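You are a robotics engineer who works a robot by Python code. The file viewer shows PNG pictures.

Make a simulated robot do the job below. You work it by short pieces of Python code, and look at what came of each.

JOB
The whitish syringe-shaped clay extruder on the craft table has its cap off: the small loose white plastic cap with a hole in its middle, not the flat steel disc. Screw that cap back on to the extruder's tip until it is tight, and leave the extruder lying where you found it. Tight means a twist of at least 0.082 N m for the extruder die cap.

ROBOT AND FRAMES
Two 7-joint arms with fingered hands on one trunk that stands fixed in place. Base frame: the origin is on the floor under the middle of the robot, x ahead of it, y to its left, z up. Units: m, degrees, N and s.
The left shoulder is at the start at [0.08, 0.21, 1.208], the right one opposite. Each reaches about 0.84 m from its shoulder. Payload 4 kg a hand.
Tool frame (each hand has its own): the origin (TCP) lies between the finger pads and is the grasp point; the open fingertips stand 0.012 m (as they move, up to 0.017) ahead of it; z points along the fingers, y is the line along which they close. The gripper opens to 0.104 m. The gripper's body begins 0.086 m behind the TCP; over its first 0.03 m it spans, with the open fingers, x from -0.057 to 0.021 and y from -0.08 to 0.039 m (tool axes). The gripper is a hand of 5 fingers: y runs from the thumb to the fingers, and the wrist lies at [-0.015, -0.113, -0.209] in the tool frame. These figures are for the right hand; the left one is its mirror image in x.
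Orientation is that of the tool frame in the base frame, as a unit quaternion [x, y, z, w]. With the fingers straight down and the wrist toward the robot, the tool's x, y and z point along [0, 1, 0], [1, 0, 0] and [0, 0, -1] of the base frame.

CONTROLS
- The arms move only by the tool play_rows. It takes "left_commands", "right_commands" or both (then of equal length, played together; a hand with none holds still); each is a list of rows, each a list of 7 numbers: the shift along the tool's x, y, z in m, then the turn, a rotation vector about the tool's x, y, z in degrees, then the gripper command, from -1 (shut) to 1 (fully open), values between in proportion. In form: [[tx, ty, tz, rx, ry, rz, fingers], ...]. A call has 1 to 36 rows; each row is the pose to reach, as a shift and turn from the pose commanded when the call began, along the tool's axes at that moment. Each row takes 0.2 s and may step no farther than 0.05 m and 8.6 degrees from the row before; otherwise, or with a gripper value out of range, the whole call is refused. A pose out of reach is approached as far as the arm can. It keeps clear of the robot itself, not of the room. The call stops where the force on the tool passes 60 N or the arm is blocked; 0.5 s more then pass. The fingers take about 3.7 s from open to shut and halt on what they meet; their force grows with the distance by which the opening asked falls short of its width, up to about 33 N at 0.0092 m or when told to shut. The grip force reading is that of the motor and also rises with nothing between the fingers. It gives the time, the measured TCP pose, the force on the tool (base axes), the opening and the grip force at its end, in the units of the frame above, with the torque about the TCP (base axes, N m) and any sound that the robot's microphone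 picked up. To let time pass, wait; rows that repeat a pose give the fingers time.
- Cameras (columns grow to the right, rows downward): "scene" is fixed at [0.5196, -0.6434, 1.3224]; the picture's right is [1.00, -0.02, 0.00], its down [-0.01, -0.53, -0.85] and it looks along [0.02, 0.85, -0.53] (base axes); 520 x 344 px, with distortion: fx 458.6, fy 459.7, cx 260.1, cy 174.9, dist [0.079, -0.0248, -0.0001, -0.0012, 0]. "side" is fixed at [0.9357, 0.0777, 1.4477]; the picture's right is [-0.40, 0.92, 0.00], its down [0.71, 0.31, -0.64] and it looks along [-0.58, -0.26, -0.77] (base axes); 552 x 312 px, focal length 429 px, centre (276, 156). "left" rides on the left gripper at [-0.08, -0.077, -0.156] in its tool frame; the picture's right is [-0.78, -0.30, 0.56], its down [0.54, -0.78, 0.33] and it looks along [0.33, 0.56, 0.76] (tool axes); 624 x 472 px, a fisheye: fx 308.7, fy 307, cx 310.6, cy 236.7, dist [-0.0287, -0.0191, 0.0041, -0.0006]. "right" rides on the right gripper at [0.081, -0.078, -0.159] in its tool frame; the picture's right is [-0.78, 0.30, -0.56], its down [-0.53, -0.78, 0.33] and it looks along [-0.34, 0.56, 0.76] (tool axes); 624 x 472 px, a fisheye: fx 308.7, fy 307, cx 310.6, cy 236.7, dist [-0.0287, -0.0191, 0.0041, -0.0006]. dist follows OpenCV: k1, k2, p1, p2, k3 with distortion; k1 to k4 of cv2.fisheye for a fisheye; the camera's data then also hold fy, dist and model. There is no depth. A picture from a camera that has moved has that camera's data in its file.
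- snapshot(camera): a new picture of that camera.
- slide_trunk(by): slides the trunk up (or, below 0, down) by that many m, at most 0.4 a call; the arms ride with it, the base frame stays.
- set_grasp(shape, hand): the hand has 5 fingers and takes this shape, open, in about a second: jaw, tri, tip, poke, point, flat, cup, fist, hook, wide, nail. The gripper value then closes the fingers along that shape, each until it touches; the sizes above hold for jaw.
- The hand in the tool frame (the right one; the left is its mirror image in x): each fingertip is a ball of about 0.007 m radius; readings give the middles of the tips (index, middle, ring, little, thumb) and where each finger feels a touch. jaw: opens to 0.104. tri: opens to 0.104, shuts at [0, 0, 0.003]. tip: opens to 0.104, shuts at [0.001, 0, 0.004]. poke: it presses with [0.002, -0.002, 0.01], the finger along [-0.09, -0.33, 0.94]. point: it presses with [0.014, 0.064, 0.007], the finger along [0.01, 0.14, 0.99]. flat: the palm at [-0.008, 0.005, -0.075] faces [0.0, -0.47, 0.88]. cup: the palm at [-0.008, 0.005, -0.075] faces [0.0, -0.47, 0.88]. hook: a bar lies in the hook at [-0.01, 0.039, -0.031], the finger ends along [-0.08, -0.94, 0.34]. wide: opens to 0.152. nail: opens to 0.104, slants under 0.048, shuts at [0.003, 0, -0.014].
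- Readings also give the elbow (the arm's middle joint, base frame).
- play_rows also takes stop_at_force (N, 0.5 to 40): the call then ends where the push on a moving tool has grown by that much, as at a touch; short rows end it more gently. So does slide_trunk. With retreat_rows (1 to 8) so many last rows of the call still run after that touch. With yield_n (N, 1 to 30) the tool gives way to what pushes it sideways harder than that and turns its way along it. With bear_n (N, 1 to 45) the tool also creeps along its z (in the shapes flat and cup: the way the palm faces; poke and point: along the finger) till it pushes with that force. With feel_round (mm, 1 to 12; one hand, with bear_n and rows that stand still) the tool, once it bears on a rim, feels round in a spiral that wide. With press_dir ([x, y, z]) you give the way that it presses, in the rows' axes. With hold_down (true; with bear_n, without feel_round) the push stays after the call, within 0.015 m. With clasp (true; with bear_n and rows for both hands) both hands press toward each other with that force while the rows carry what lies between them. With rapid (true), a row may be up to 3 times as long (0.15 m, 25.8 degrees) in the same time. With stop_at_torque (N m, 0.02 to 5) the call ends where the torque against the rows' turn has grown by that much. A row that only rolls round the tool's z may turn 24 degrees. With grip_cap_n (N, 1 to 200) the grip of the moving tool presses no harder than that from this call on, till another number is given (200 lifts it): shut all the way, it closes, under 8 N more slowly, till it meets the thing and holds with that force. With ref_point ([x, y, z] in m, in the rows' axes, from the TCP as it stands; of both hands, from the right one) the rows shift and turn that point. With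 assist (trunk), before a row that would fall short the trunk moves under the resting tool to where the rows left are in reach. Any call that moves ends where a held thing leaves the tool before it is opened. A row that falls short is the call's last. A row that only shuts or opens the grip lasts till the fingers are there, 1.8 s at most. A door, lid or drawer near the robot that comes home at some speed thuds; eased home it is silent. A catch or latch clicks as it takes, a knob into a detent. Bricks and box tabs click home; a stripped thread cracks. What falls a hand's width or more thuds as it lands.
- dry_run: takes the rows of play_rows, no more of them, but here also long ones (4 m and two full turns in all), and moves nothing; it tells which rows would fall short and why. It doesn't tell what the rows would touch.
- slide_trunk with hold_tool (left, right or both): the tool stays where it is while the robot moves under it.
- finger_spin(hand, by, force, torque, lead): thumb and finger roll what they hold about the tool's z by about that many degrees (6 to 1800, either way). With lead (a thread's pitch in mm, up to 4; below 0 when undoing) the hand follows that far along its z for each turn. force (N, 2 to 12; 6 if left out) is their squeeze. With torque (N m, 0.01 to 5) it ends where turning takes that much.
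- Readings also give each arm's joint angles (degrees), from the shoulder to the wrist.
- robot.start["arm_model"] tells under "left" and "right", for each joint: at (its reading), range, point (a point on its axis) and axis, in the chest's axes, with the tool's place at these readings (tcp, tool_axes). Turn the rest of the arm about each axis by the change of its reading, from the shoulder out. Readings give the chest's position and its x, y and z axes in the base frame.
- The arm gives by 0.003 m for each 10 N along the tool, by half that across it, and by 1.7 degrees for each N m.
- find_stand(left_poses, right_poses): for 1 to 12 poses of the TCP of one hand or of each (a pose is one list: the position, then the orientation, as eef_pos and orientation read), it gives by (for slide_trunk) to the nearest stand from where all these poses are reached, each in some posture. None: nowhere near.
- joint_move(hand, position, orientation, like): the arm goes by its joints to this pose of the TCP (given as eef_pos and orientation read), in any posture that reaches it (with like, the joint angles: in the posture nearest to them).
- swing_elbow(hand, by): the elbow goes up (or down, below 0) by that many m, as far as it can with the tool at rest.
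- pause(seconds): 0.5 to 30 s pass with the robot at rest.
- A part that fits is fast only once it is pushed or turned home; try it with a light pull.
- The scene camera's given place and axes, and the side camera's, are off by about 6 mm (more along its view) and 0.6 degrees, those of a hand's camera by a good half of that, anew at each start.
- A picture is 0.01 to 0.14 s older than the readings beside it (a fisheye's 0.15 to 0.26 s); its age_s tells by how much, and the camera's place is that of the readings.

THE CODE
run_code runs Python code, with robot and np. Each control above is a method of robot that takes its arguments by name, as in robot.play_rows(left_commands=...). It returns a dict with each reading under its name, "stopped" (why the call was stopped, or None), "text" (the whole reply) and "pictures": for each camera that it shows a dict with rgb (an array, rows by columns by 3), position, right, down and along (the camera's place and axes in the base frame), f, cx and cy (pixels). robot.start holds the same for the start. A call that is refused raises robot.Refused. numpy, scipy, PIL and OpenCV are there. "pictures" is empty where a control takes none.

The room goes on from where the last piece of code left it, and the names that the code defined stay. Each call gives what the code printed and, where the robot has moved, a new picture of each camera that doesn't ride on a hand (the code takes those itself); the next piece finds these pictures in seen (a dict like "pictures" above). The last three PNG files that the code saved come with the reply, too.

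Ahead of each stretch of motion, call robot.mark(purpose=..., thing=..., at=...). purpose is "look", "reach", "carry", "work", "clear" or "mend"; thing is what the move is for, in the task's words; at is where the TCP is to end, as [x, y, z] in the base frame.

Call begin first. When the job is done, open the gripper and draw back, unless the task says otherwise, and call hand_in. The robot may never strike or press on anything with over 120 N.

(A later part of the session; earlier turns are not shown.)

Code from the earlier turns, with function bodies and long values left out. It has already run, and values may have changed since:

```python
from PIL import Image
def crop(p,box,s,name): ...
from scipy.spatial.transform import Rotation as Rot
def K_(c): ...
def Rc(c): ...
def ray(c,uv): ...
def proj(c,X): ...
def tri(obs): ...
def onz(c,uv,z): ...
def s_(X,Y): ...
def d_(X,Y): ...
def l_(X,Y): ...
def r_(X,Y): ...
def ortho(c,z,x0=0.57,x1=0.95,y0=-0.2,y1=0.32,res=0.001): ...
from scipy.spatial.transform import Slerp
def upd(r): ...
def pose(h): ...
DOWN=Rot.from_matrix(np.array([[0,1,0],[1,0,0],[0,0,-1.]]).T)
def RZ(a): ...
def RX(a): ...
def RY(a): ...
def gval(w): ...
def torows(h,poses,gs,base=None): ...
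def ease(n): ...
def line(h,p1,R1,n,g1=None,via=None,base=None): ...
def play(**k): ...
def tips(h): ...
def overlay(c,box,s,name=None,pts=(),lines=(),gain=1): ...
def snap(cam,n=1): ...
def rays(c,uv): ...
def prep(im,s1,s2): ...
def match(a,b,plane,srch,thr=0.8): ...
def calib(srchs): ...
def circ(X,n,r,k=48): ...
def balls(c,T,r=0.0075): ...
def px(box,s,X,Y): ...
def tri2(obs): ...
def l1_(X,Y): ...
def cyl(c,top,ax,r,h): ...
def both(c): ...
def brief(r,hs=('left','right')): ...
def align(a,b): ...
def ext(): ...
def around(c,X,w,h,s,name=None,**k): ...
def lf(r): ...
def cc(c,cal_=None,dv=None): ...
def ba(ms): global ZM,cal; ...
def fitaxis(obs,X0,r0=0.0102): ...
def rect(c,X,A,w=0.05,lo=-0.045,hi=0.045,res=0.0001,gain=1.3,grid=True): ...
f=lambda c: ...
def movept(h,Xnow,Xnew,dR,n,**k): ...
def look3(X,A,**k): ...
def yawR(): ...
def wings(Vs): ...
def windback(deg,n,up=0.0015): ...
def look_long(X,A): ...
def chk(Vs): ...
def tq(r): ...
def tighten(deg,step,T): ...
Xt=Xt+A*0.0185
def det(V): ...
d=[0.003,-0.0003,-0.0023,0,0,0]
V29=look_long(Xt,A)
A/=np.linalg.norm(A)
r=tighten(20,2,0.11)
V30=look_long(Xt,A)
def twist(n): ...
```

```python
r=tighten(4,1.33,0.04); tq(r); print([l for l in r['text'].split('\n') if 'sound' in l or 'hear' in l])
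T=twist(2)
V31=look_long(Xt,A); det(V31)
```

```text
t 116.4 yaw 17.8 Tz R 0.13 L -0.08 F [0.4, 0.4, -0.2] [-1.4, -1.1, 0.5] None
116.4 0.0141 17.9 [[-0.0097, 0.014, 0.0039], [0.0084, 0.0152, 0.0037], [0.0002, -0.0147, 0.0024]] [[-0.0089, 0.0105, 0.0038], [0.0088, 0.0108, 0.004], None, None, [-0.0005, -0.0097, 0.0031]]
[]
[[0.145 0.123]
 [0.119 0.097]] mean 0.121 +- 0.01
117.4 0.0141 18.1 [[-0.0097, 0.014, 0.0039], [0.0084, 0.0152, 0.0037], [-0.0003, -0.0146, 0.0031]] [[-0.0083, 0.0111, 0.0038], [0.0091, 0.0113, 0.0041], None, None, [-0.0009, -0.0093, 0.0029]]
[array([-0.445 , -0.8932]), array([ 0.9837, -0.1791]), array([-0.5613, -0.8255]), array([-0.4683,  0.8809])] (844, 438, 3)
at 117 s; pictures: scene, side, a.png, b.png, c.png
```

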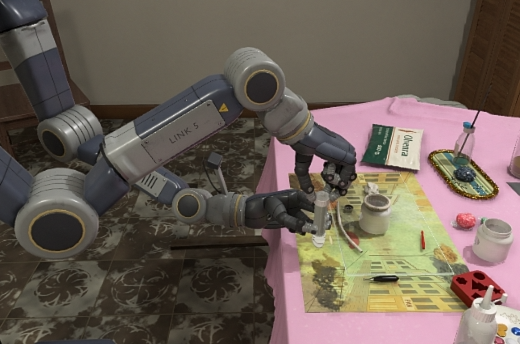

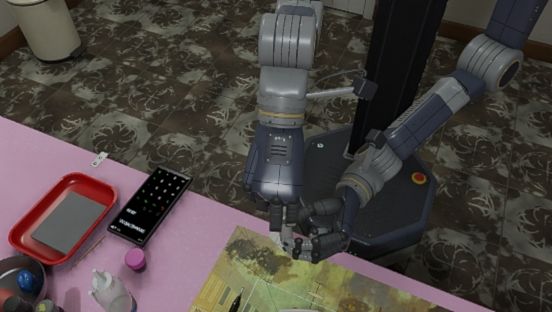

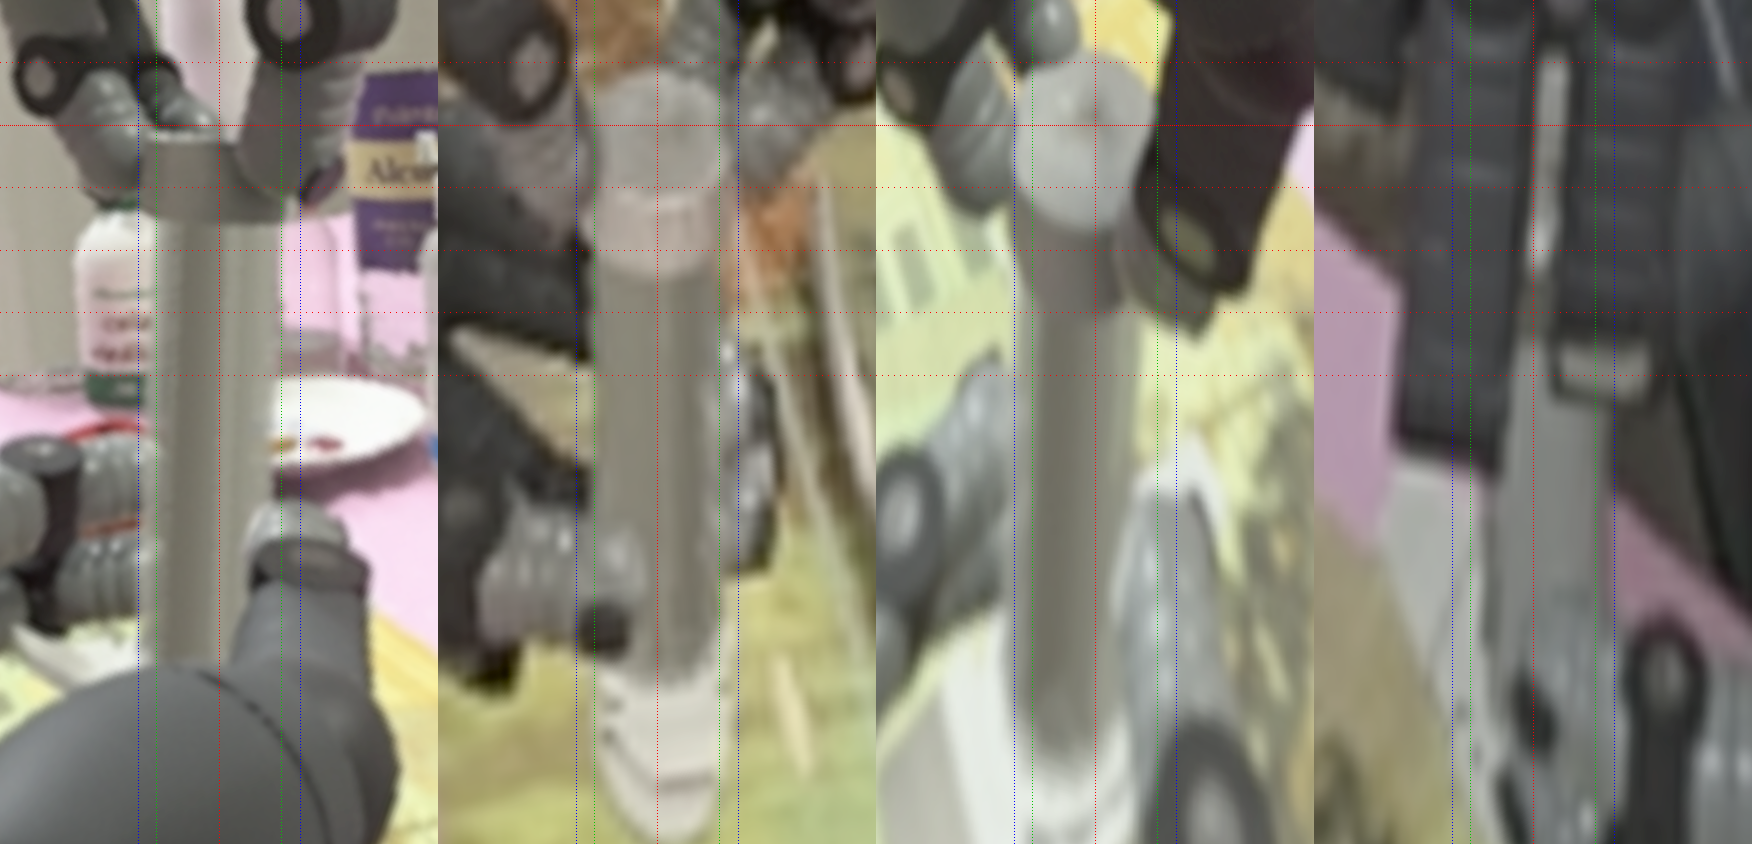

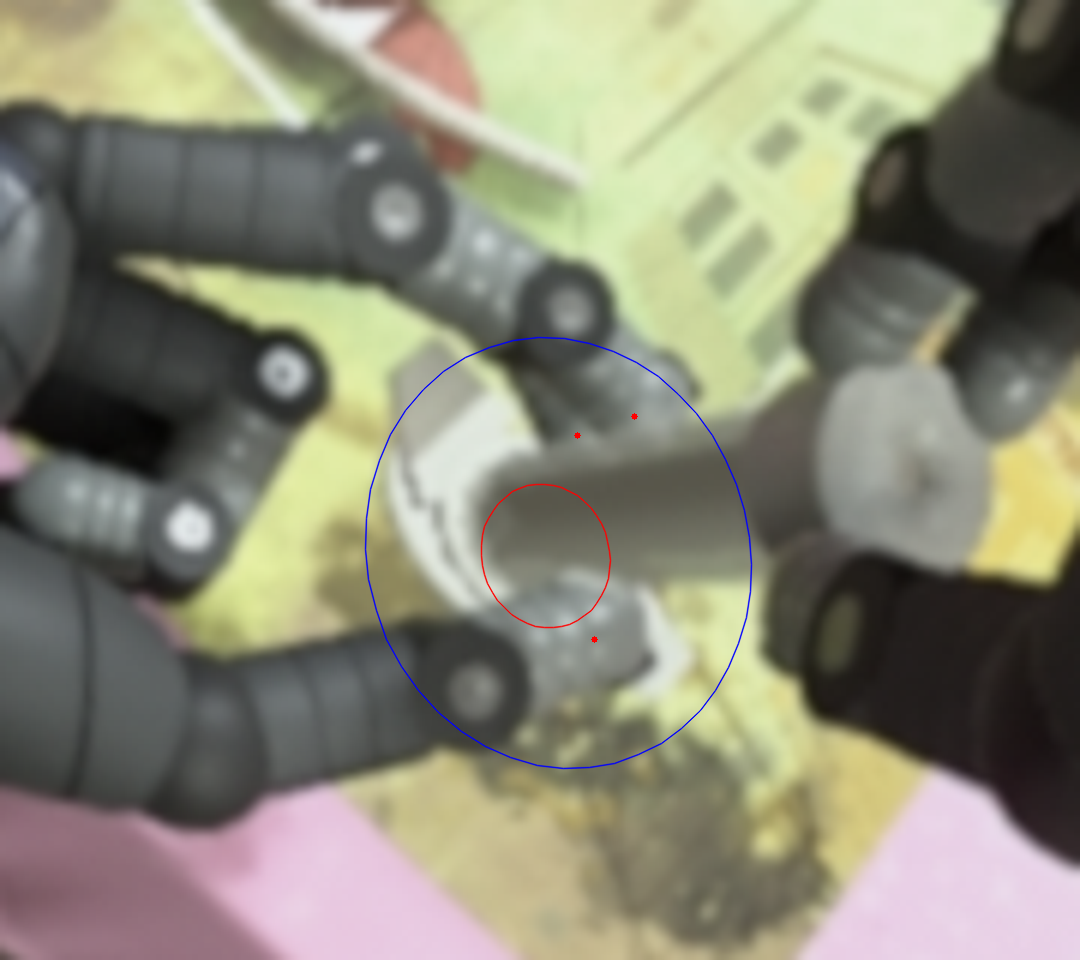

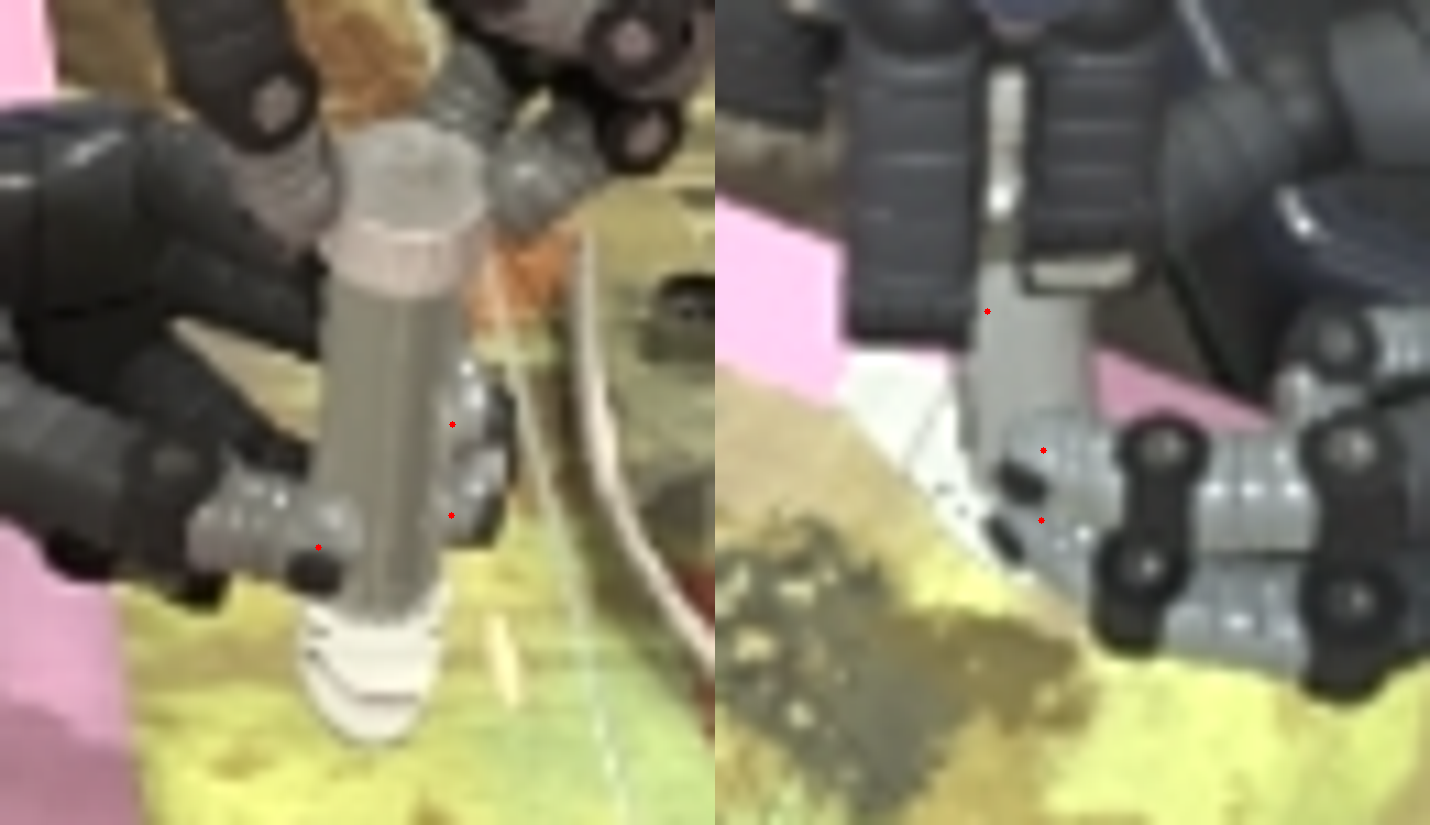

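```python
robot.mark(purpose='carry',thing='clay extruder (hand it back to the left with the wings flat)',at=(pose('right')[0]-A*0.023).tolist())
g=gval(0.034); n=11; ax=pose('right')[1].inv().apply(A)
u=np.r_[ease(n-4),np.ones(4)]; sa=np.r_[np.zeros(3),ease(n-3)]
r=play(left_commands=[[0,0,0,0,0,0,g]]*(n+1),right_commands=[[0,0,0,0,0,0,-1]]+[[*map(float,-ax*0.023*b),*map(float,-ax*46*a),-1] for a,b in zip(sa,u)],grip_cap_n=13); brief(r); print(yawR())
Xt=Xt-A*0.023
V32=look_long(Xt,A); V=V32; TL=tips('left')[[0,1,4]]
c=cc(V['right']); overlay(c,(205,235,335,365),7,'b.png',[TL],lines=balls(c,TL,0.007)+[circ(Xt-A*0.045,A,0.0102),circ(Xt-A*0.082,A,0.0102),circ(Xt,A,0.0125)])
c=cc(V['side']); a=overlay(c,(262,210,322,270),12,None,[TL],gain=1.5,lines=balls(c,TL,0.007)+[circ(Xt-A*0.045,A,0.0102),circ(Xt-A*0.082,A,0.0102)])
c=cc(V['scene']); b=overlay(c,(290,198,350,258),12,None,[TL],gain=1.2,lines=balls(c,TL,0.007)+[circ(Xt-A*0.045,A,0.0102),circ(Xt-A*0.082,A,0.0102)])
Image.fromarray(np.hstack([a,b])).save('c.png')
p,Q=pose('left'); print(Q.inv().apply(np.array([Xt,Xt-A*0.045,Xt-A*0.082])-p))
```

```text
t 121.0 stopped None
   left_eef_pos: [0.6266, -0.0321, 0.849]
   left_orientation: [0.294, 0.634, -0.303, 0.648]
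   left_ft_force: [-1.3, 0.2, -0.1]
   left_torque: [0.0, -0.02, -0.01]
   left_gripper_width: 0.0338
   left_grasp_force: 0.1
   left_fingertips: [[-0.0092, 0.0236, 0.0036], [0.009, 0.0236, 0.0043], [0.0246, -0.0074, -0.0562], [0.0361, -0.0071, -0.0618], [-0.0001, -0.0248, 0.0036]]
   left_joint angles: [-17.9, 17.5, -12.1, 52.8, 40.9, 26.0, 56.4]
   right_eef_pos: [0.6274, -0.0368, 0.8946]
   right_orientation: [0.856, 0.516, -0.023, -0.012]
   right_ft_force: [0.7, -0.1, -0.5]
   right_torque: [-0.01, 0.0, -0.03]
   right_gripper_width: 0.0178
   right_grasp_force: 9.0
   right_fingertips: [[0.0087, 0.0111, 0.0041], [-0.0091, 0.0142, 0.0027], [-0.0252, -0.0044, -0.066], [-0.0371, -0.0063, -0.0708], [-0.0011, -0.0196, 0.0029]]
   right_touch: [[0.0053, 0.0095, 0.0036], [-0.0073, 0.0097, 0.0034], -, -, [-0.0011, -0.0133, 0.0026]]
   right_joint angles: [-24.1, 50.0, -2.8, 57.8, -26.2, -87.3, 50.2]
   left joints allow a turn about the tool's z of: [50.0, -10.0]
   right joints allow a turn about the tool's z of: [50.0, -120.0]
-27.9
[array([-0.4389, -0.8962]), array([ 0.9837, -0.1791]), array([-0.9818, -0.1896]), array([-0.4683,  0.8809])] (844, 438, 3)
[[-0.0444 -0.0046  0.0073]
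 [ 0.0004 -0.0025  0.0035]
 [ 0.0373 -0.0008  0.0004]]
at 121 s; pictures: scene, side, a.png, b.png, c.png
```

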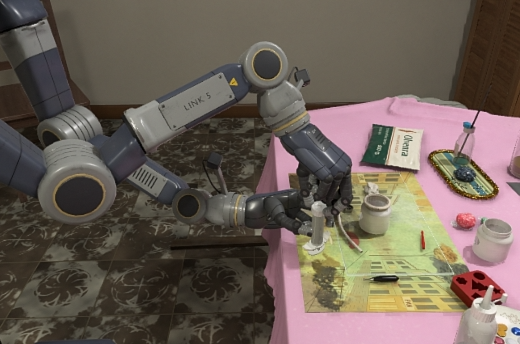

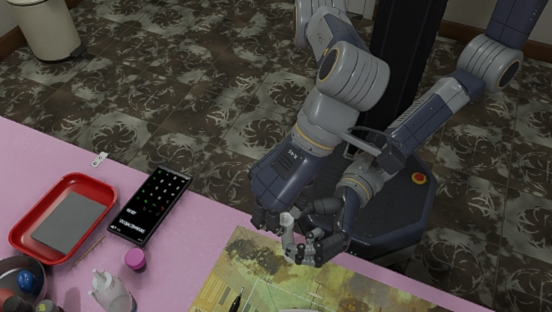

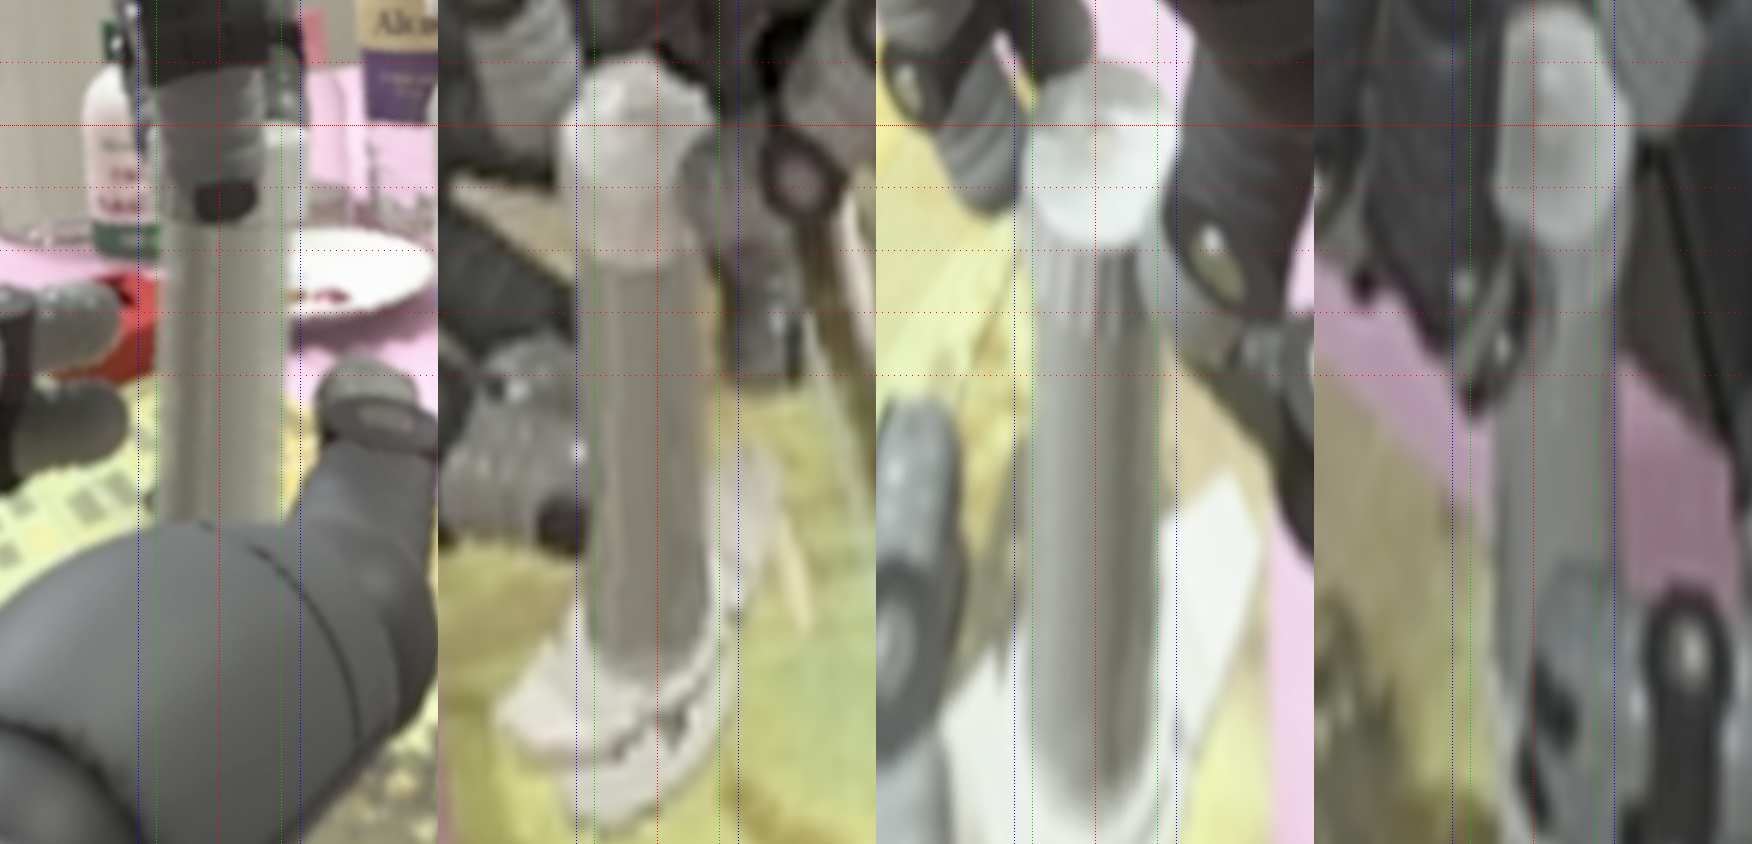

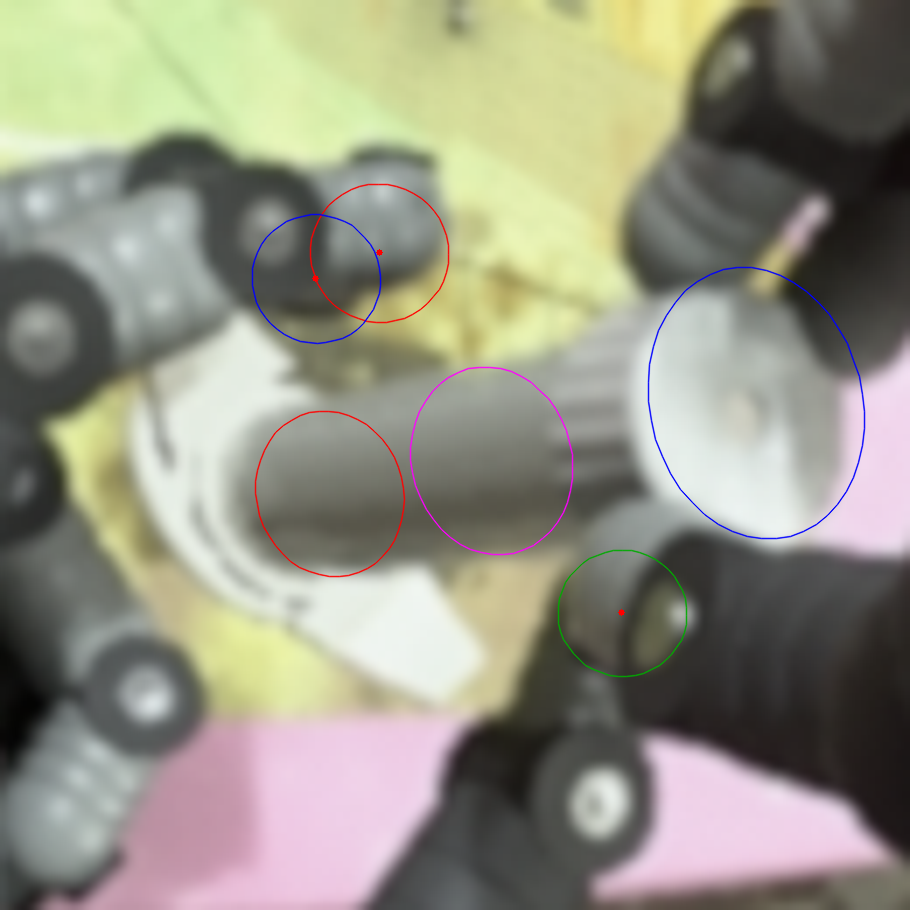

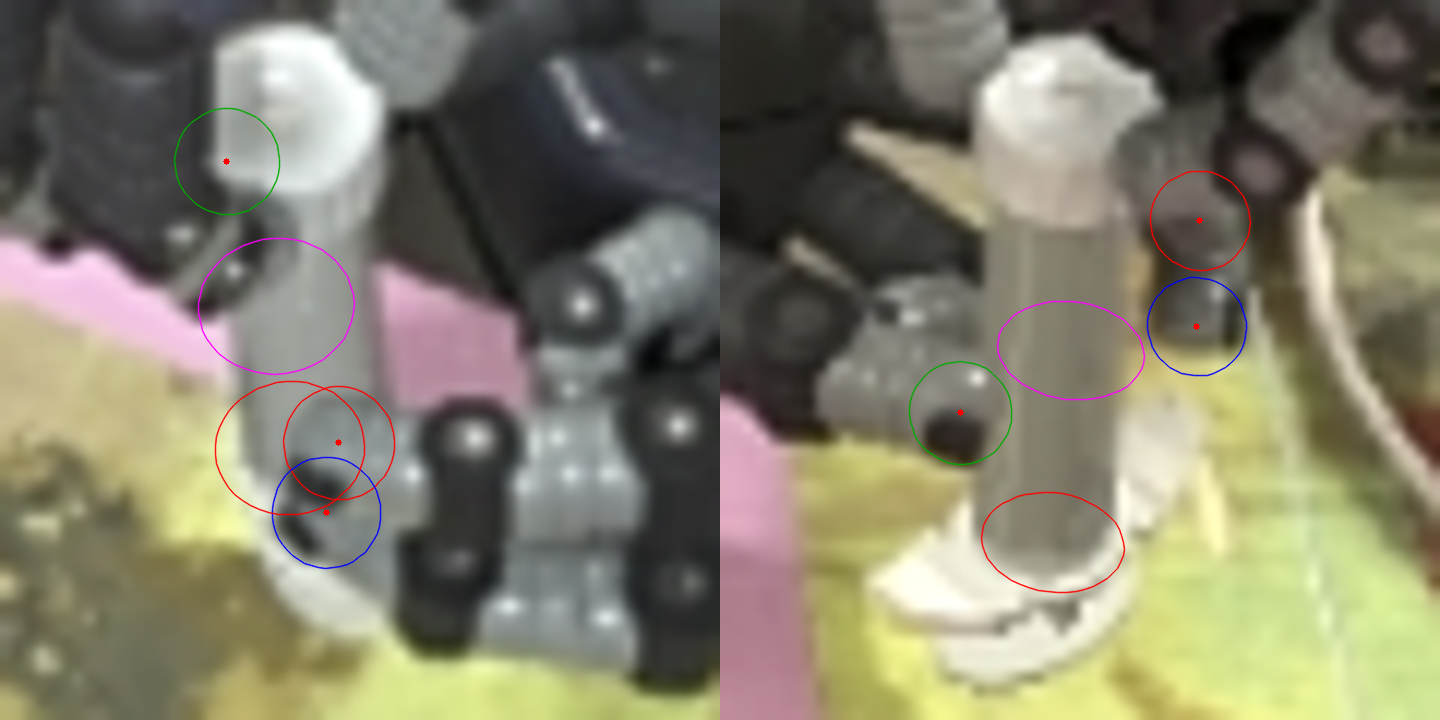

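```python
robot.mark(purpose='reach',thing='clay extruder',at=(pose('left')[0]+pose('left')[1].apply([0,-0.0018,-0.003])).tolist())
d=[0.0,-0.0018,-0.003,0,0,0]
r=play(left_commands=[[x/2 for x in d]+[gval(0.034)],d+[gval(0.03)]]+[d+[-1]]*2,grip_cap_n=14); brief(r)
V33=look_long(Xt,A); chk([V32,V33])
```

```text
t 123.4 stopped None
   left_eef_pos: [0.6228, -0.0313, 0.85]
   left_orientation: [0.295, 0.634, -0.302, 0.649]
   left_ft_force: [-0.8, -0.7, 0.0]
   left_mean force: [-0.93, -0.73, 0.6]
   left_torque: [-0.01, -0.02, 0.01]
   left_gripper_width: 0.0188
   left_grasp_force: 13.9
   left_fingertips: [[-0.0084, 0.0149, 0.0024], [0.0091, 0.0164, 0.0029], [0.0242, -0.0072, -0.0611], [0.0362, -0.0076, -0.0682], [0.0001, -0.0159, 0.0027]]
   left_touch: [[-0.008, 0.0095, 0.0042], [0.0087, 0.0116, 0.0029], -, -, [0.0003, -0.0108, 0.0033]]
   left_joint angles: [-18.1, 16.7, -11.9, 53.8, 41.0, 25.9, 55.9]
   right_eef_pos: [0.6275, -0.037, 0.8945]
   right_orientation: [0.857, 0.515, -0.023, -0.011]
   right_ft_force: [0.8, 0.5, -1.7]
   right_mean force: [0.48, 0.73, -0.74]
   right_torque: [0.02, -0.01, -0.02]
   right_gripper_width: 0.0178
   right_grasp_force: 9.2
   right_fingertips: [[0.0087, 0.0111, 0.0041], [-0.0094, 0.0143, 0.004], [-0.0252, -0.0044, -0.066], [-0.0371, -0.0063, -0.0708], [-0.0011, -0.0196, 0.0029]]
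   right_touch: [[0.0053, 0.0089, 0.0033], [-0.0064, 0.0102, 0.0038], -, -, [-0.0005, -0.0145, 0.0032]]
   right_joint angles: [-24.1, 50.0, -2.8, 57.8, -26.1, -87.2, 50.1]
   left joints allow a turn about the tool's z of: [50.0, -10.0]
[array([-0.4325, -0.8993]), array([ 0.9837, -0.1791]), array([-0.9816, -0.1907]), array([-0.4683,  0.8809])] (844, 438, 3)
at 123 s; pictures: scene, side, a.png, b.png, c.png
```

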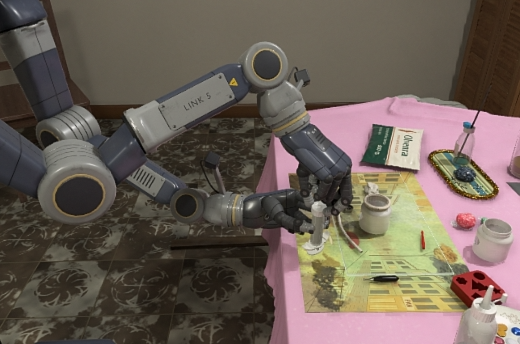

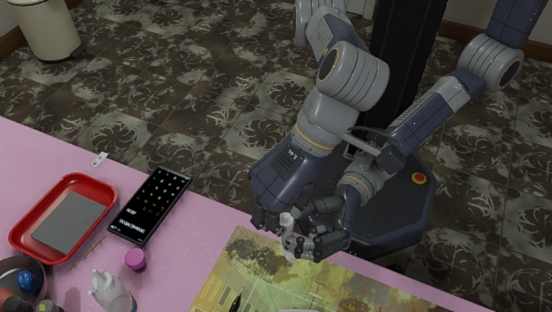

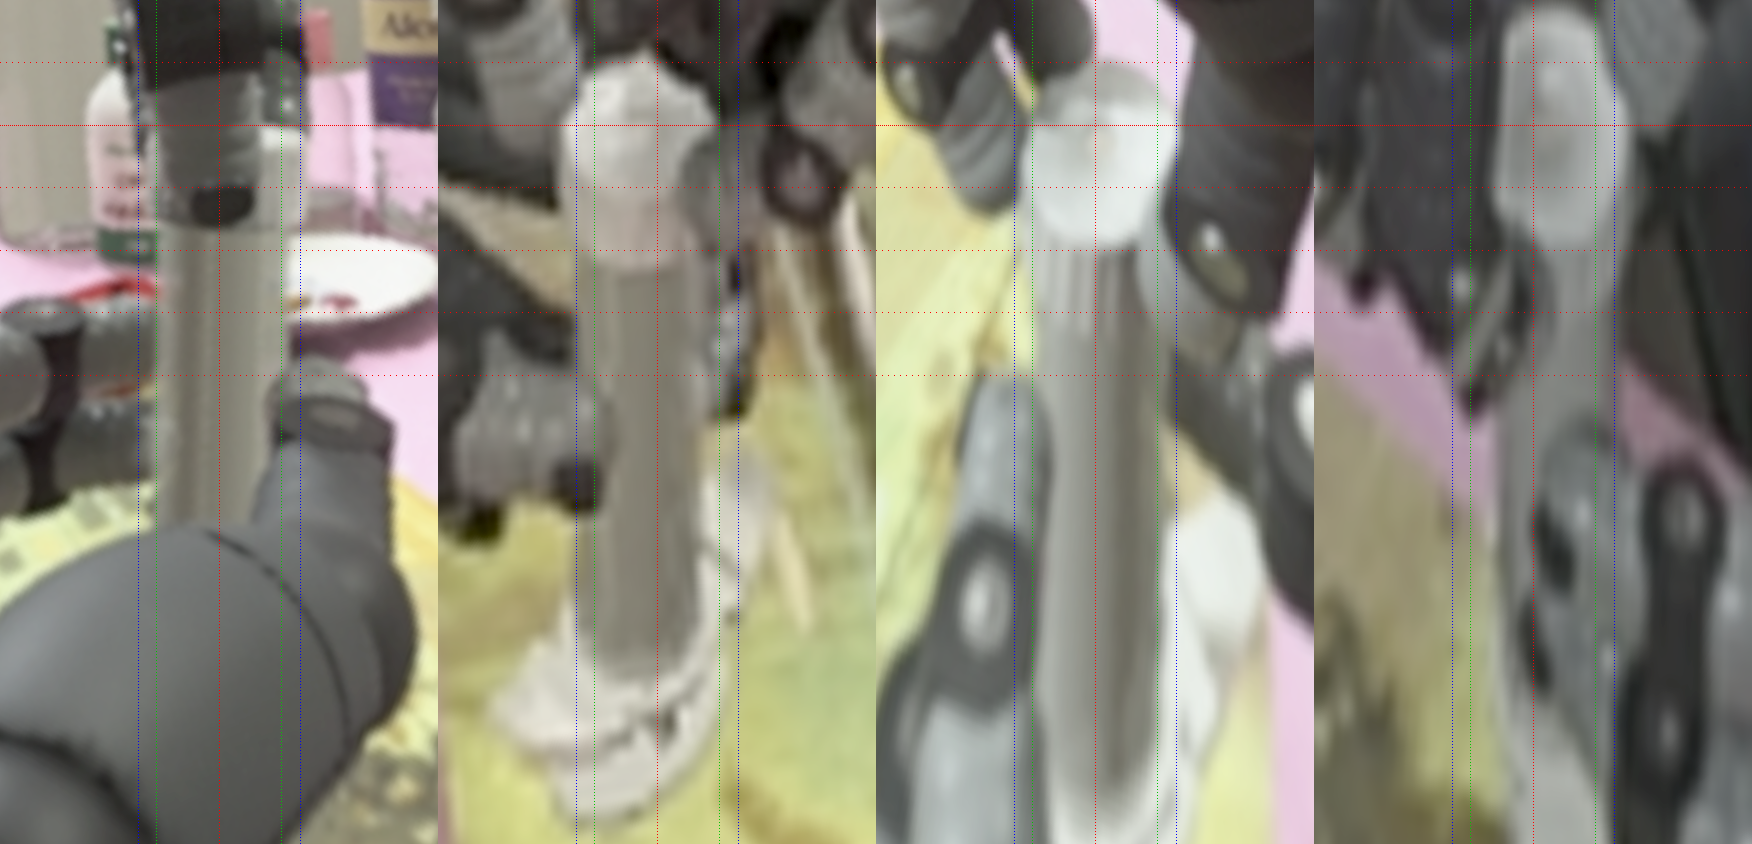

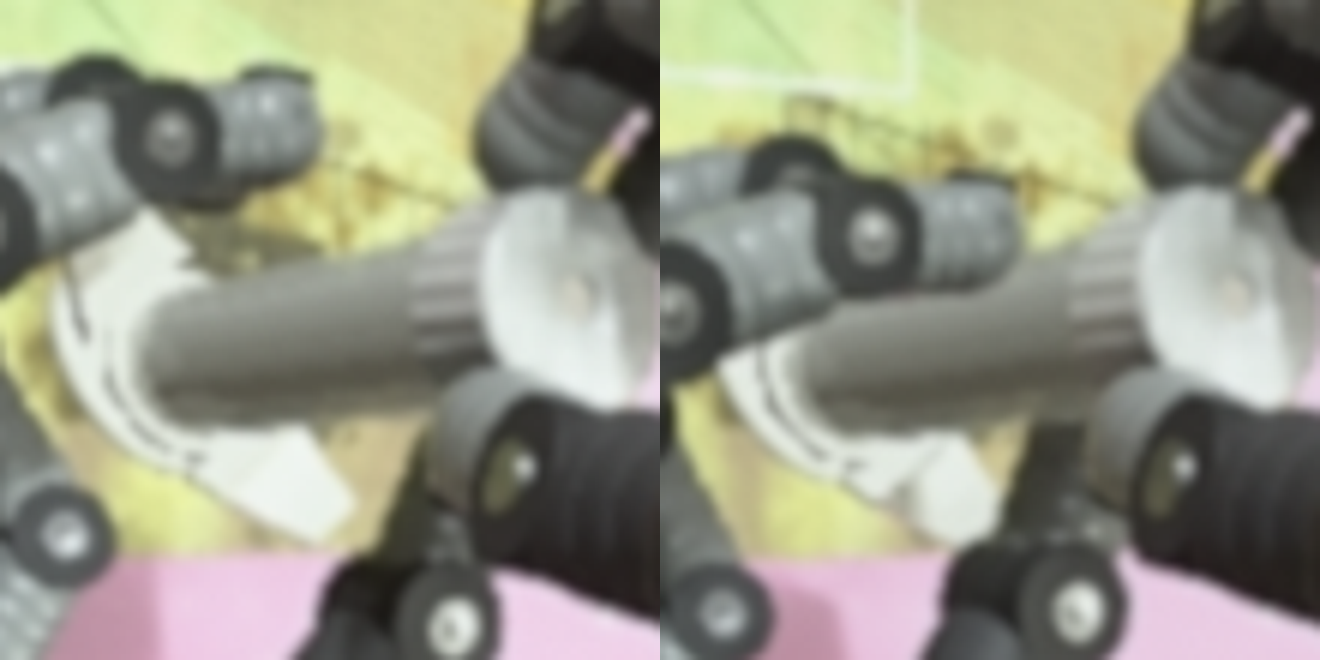

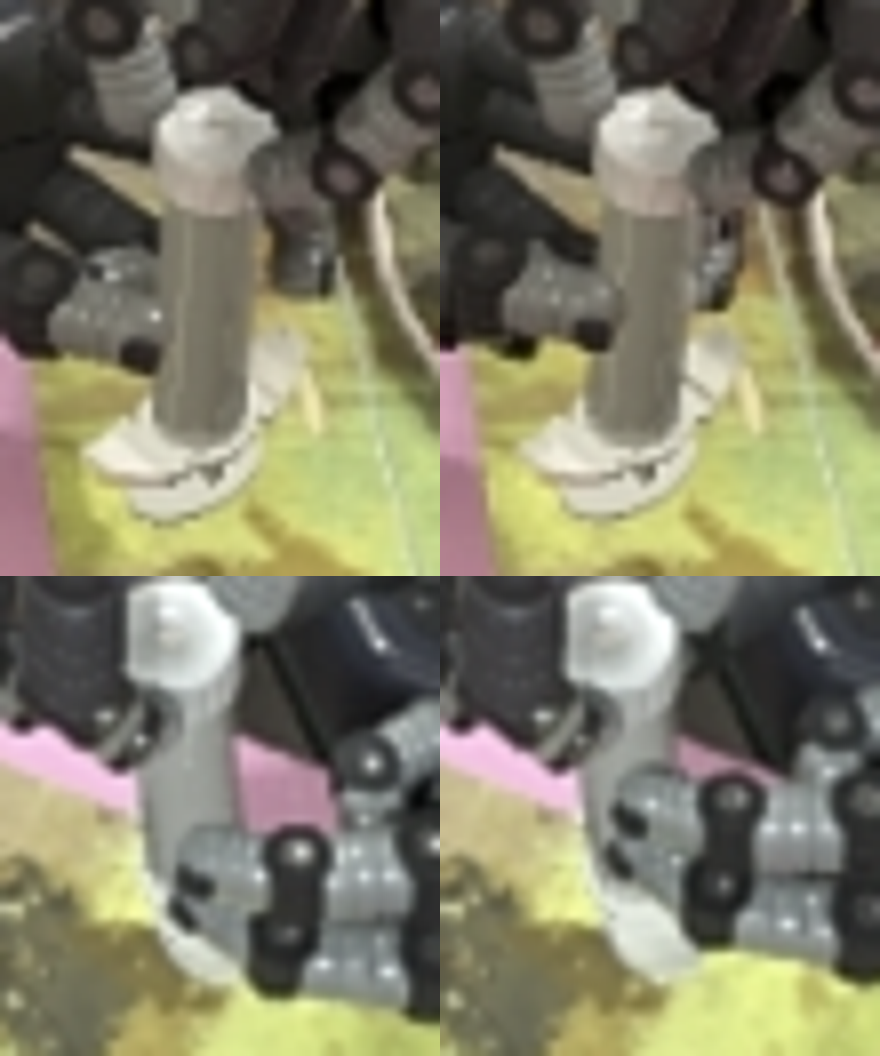

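```python
HOME_R=np.array([0.49,-0.31,0.99])
robot.mark(purpose='clear',thing='extruder die cap',at=HOME_R.tolist())
p0,Q0=pose('right'); n=17; s=np.clip(ease(n),0,1); P1=p0+[0,0,0.09]; P2=np.array([0.58,-0.14,1.0]); sl=Slerp([0,1],Rot.concatenate([Q0,DOWN]))
g=gval(0.036)
PR=[(p0,Q0)]+[((1-a)**3*p0+3*a*(1-a)**2*P1+3*a*a*(1-a)*P2+a**3*HOME_R,sl(a)) for a in s]
rows=torows('right',PR,[g]+[g+(1-g)*min(1,(i+1)/15) for i in range(n)])
r=play(right_commands=rows); brief(r)
V34=look_long(Xt,A); V=V34
Image.fromarray(np.hstack([overlay(V['scene'],(290,195,345,262),13),overlay(V['side'],(262,205,317,272),13,gain=1.4)])).save('c.png')
overlay(V['left'],(270,220,420,350),7,'b.png')
```

```text
t 128.7 stopped None
   left_eef_pos: [0.6229, -0.0318, 0.8499]
   left_orientation: [0.295, 0.634, -0.302, 0.648]
   left_ft_force: [-1.5, 0.6, -0.2]
   left_torque: [0.0, 0.02, 0.02]
   left_gripper_width: 0.0188
   left_grasp_force: 13.8
   left_fingertips: [[-0.0084, 0.0149, 0.0024], [0.0091, 0.0164, 0.0029], [0.0255, -0.0041, -0.0646], [0.0368, -0.0059, -0.0699], [0.0001, -0.0159, 0.0027]]
   left_touch: [[-0.008, 0.0103, 0.0052], [0.0088, 0.0113, 0.0022], -, -, [-0.0001, -0.0115, 0.0022]]
   left_joint angles: [-18.0, 16.8, -11.9, 53.7, 41.1, 25.8, 56.0]
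   right_eef_pos: [0.4904, -0.3116, 0.9894]
   right_orientation: [0.705, 0.709, -0.001, -0.002]
   right_ft_force: [1.4, -0.1, -0.6]
   right_torque: [-0.01, 0.0, 0.01]
   right_gripper_width: 0.0984
   right_grasp_force: 0.0
   right_fingertips: [[0.0089, 0.0582, 0.0032], [-0.0086, 0.0593, 0.0033], [-0.0249, -0.0067, -0.0559], [-0.0363, -0.0087, -0.0624], [0.0002, -0.0586, 0.0027]]
   right_joint angles: [11.6, 34.9, 12.2, 108.7, 7.6, -108.7, -19.4]
   right joints allow a turn about the tool's z of: [210.0, -190.0]
[array([-0.4297, -0.9006]), array([ 0.9837, -0.1791]), array([ 0.6251, -0.7781]), array([-0.4683,  0.8809])] (844, 438, 3)
at 129 s; pictures: scene, side, a.png, c.png, b.png
```

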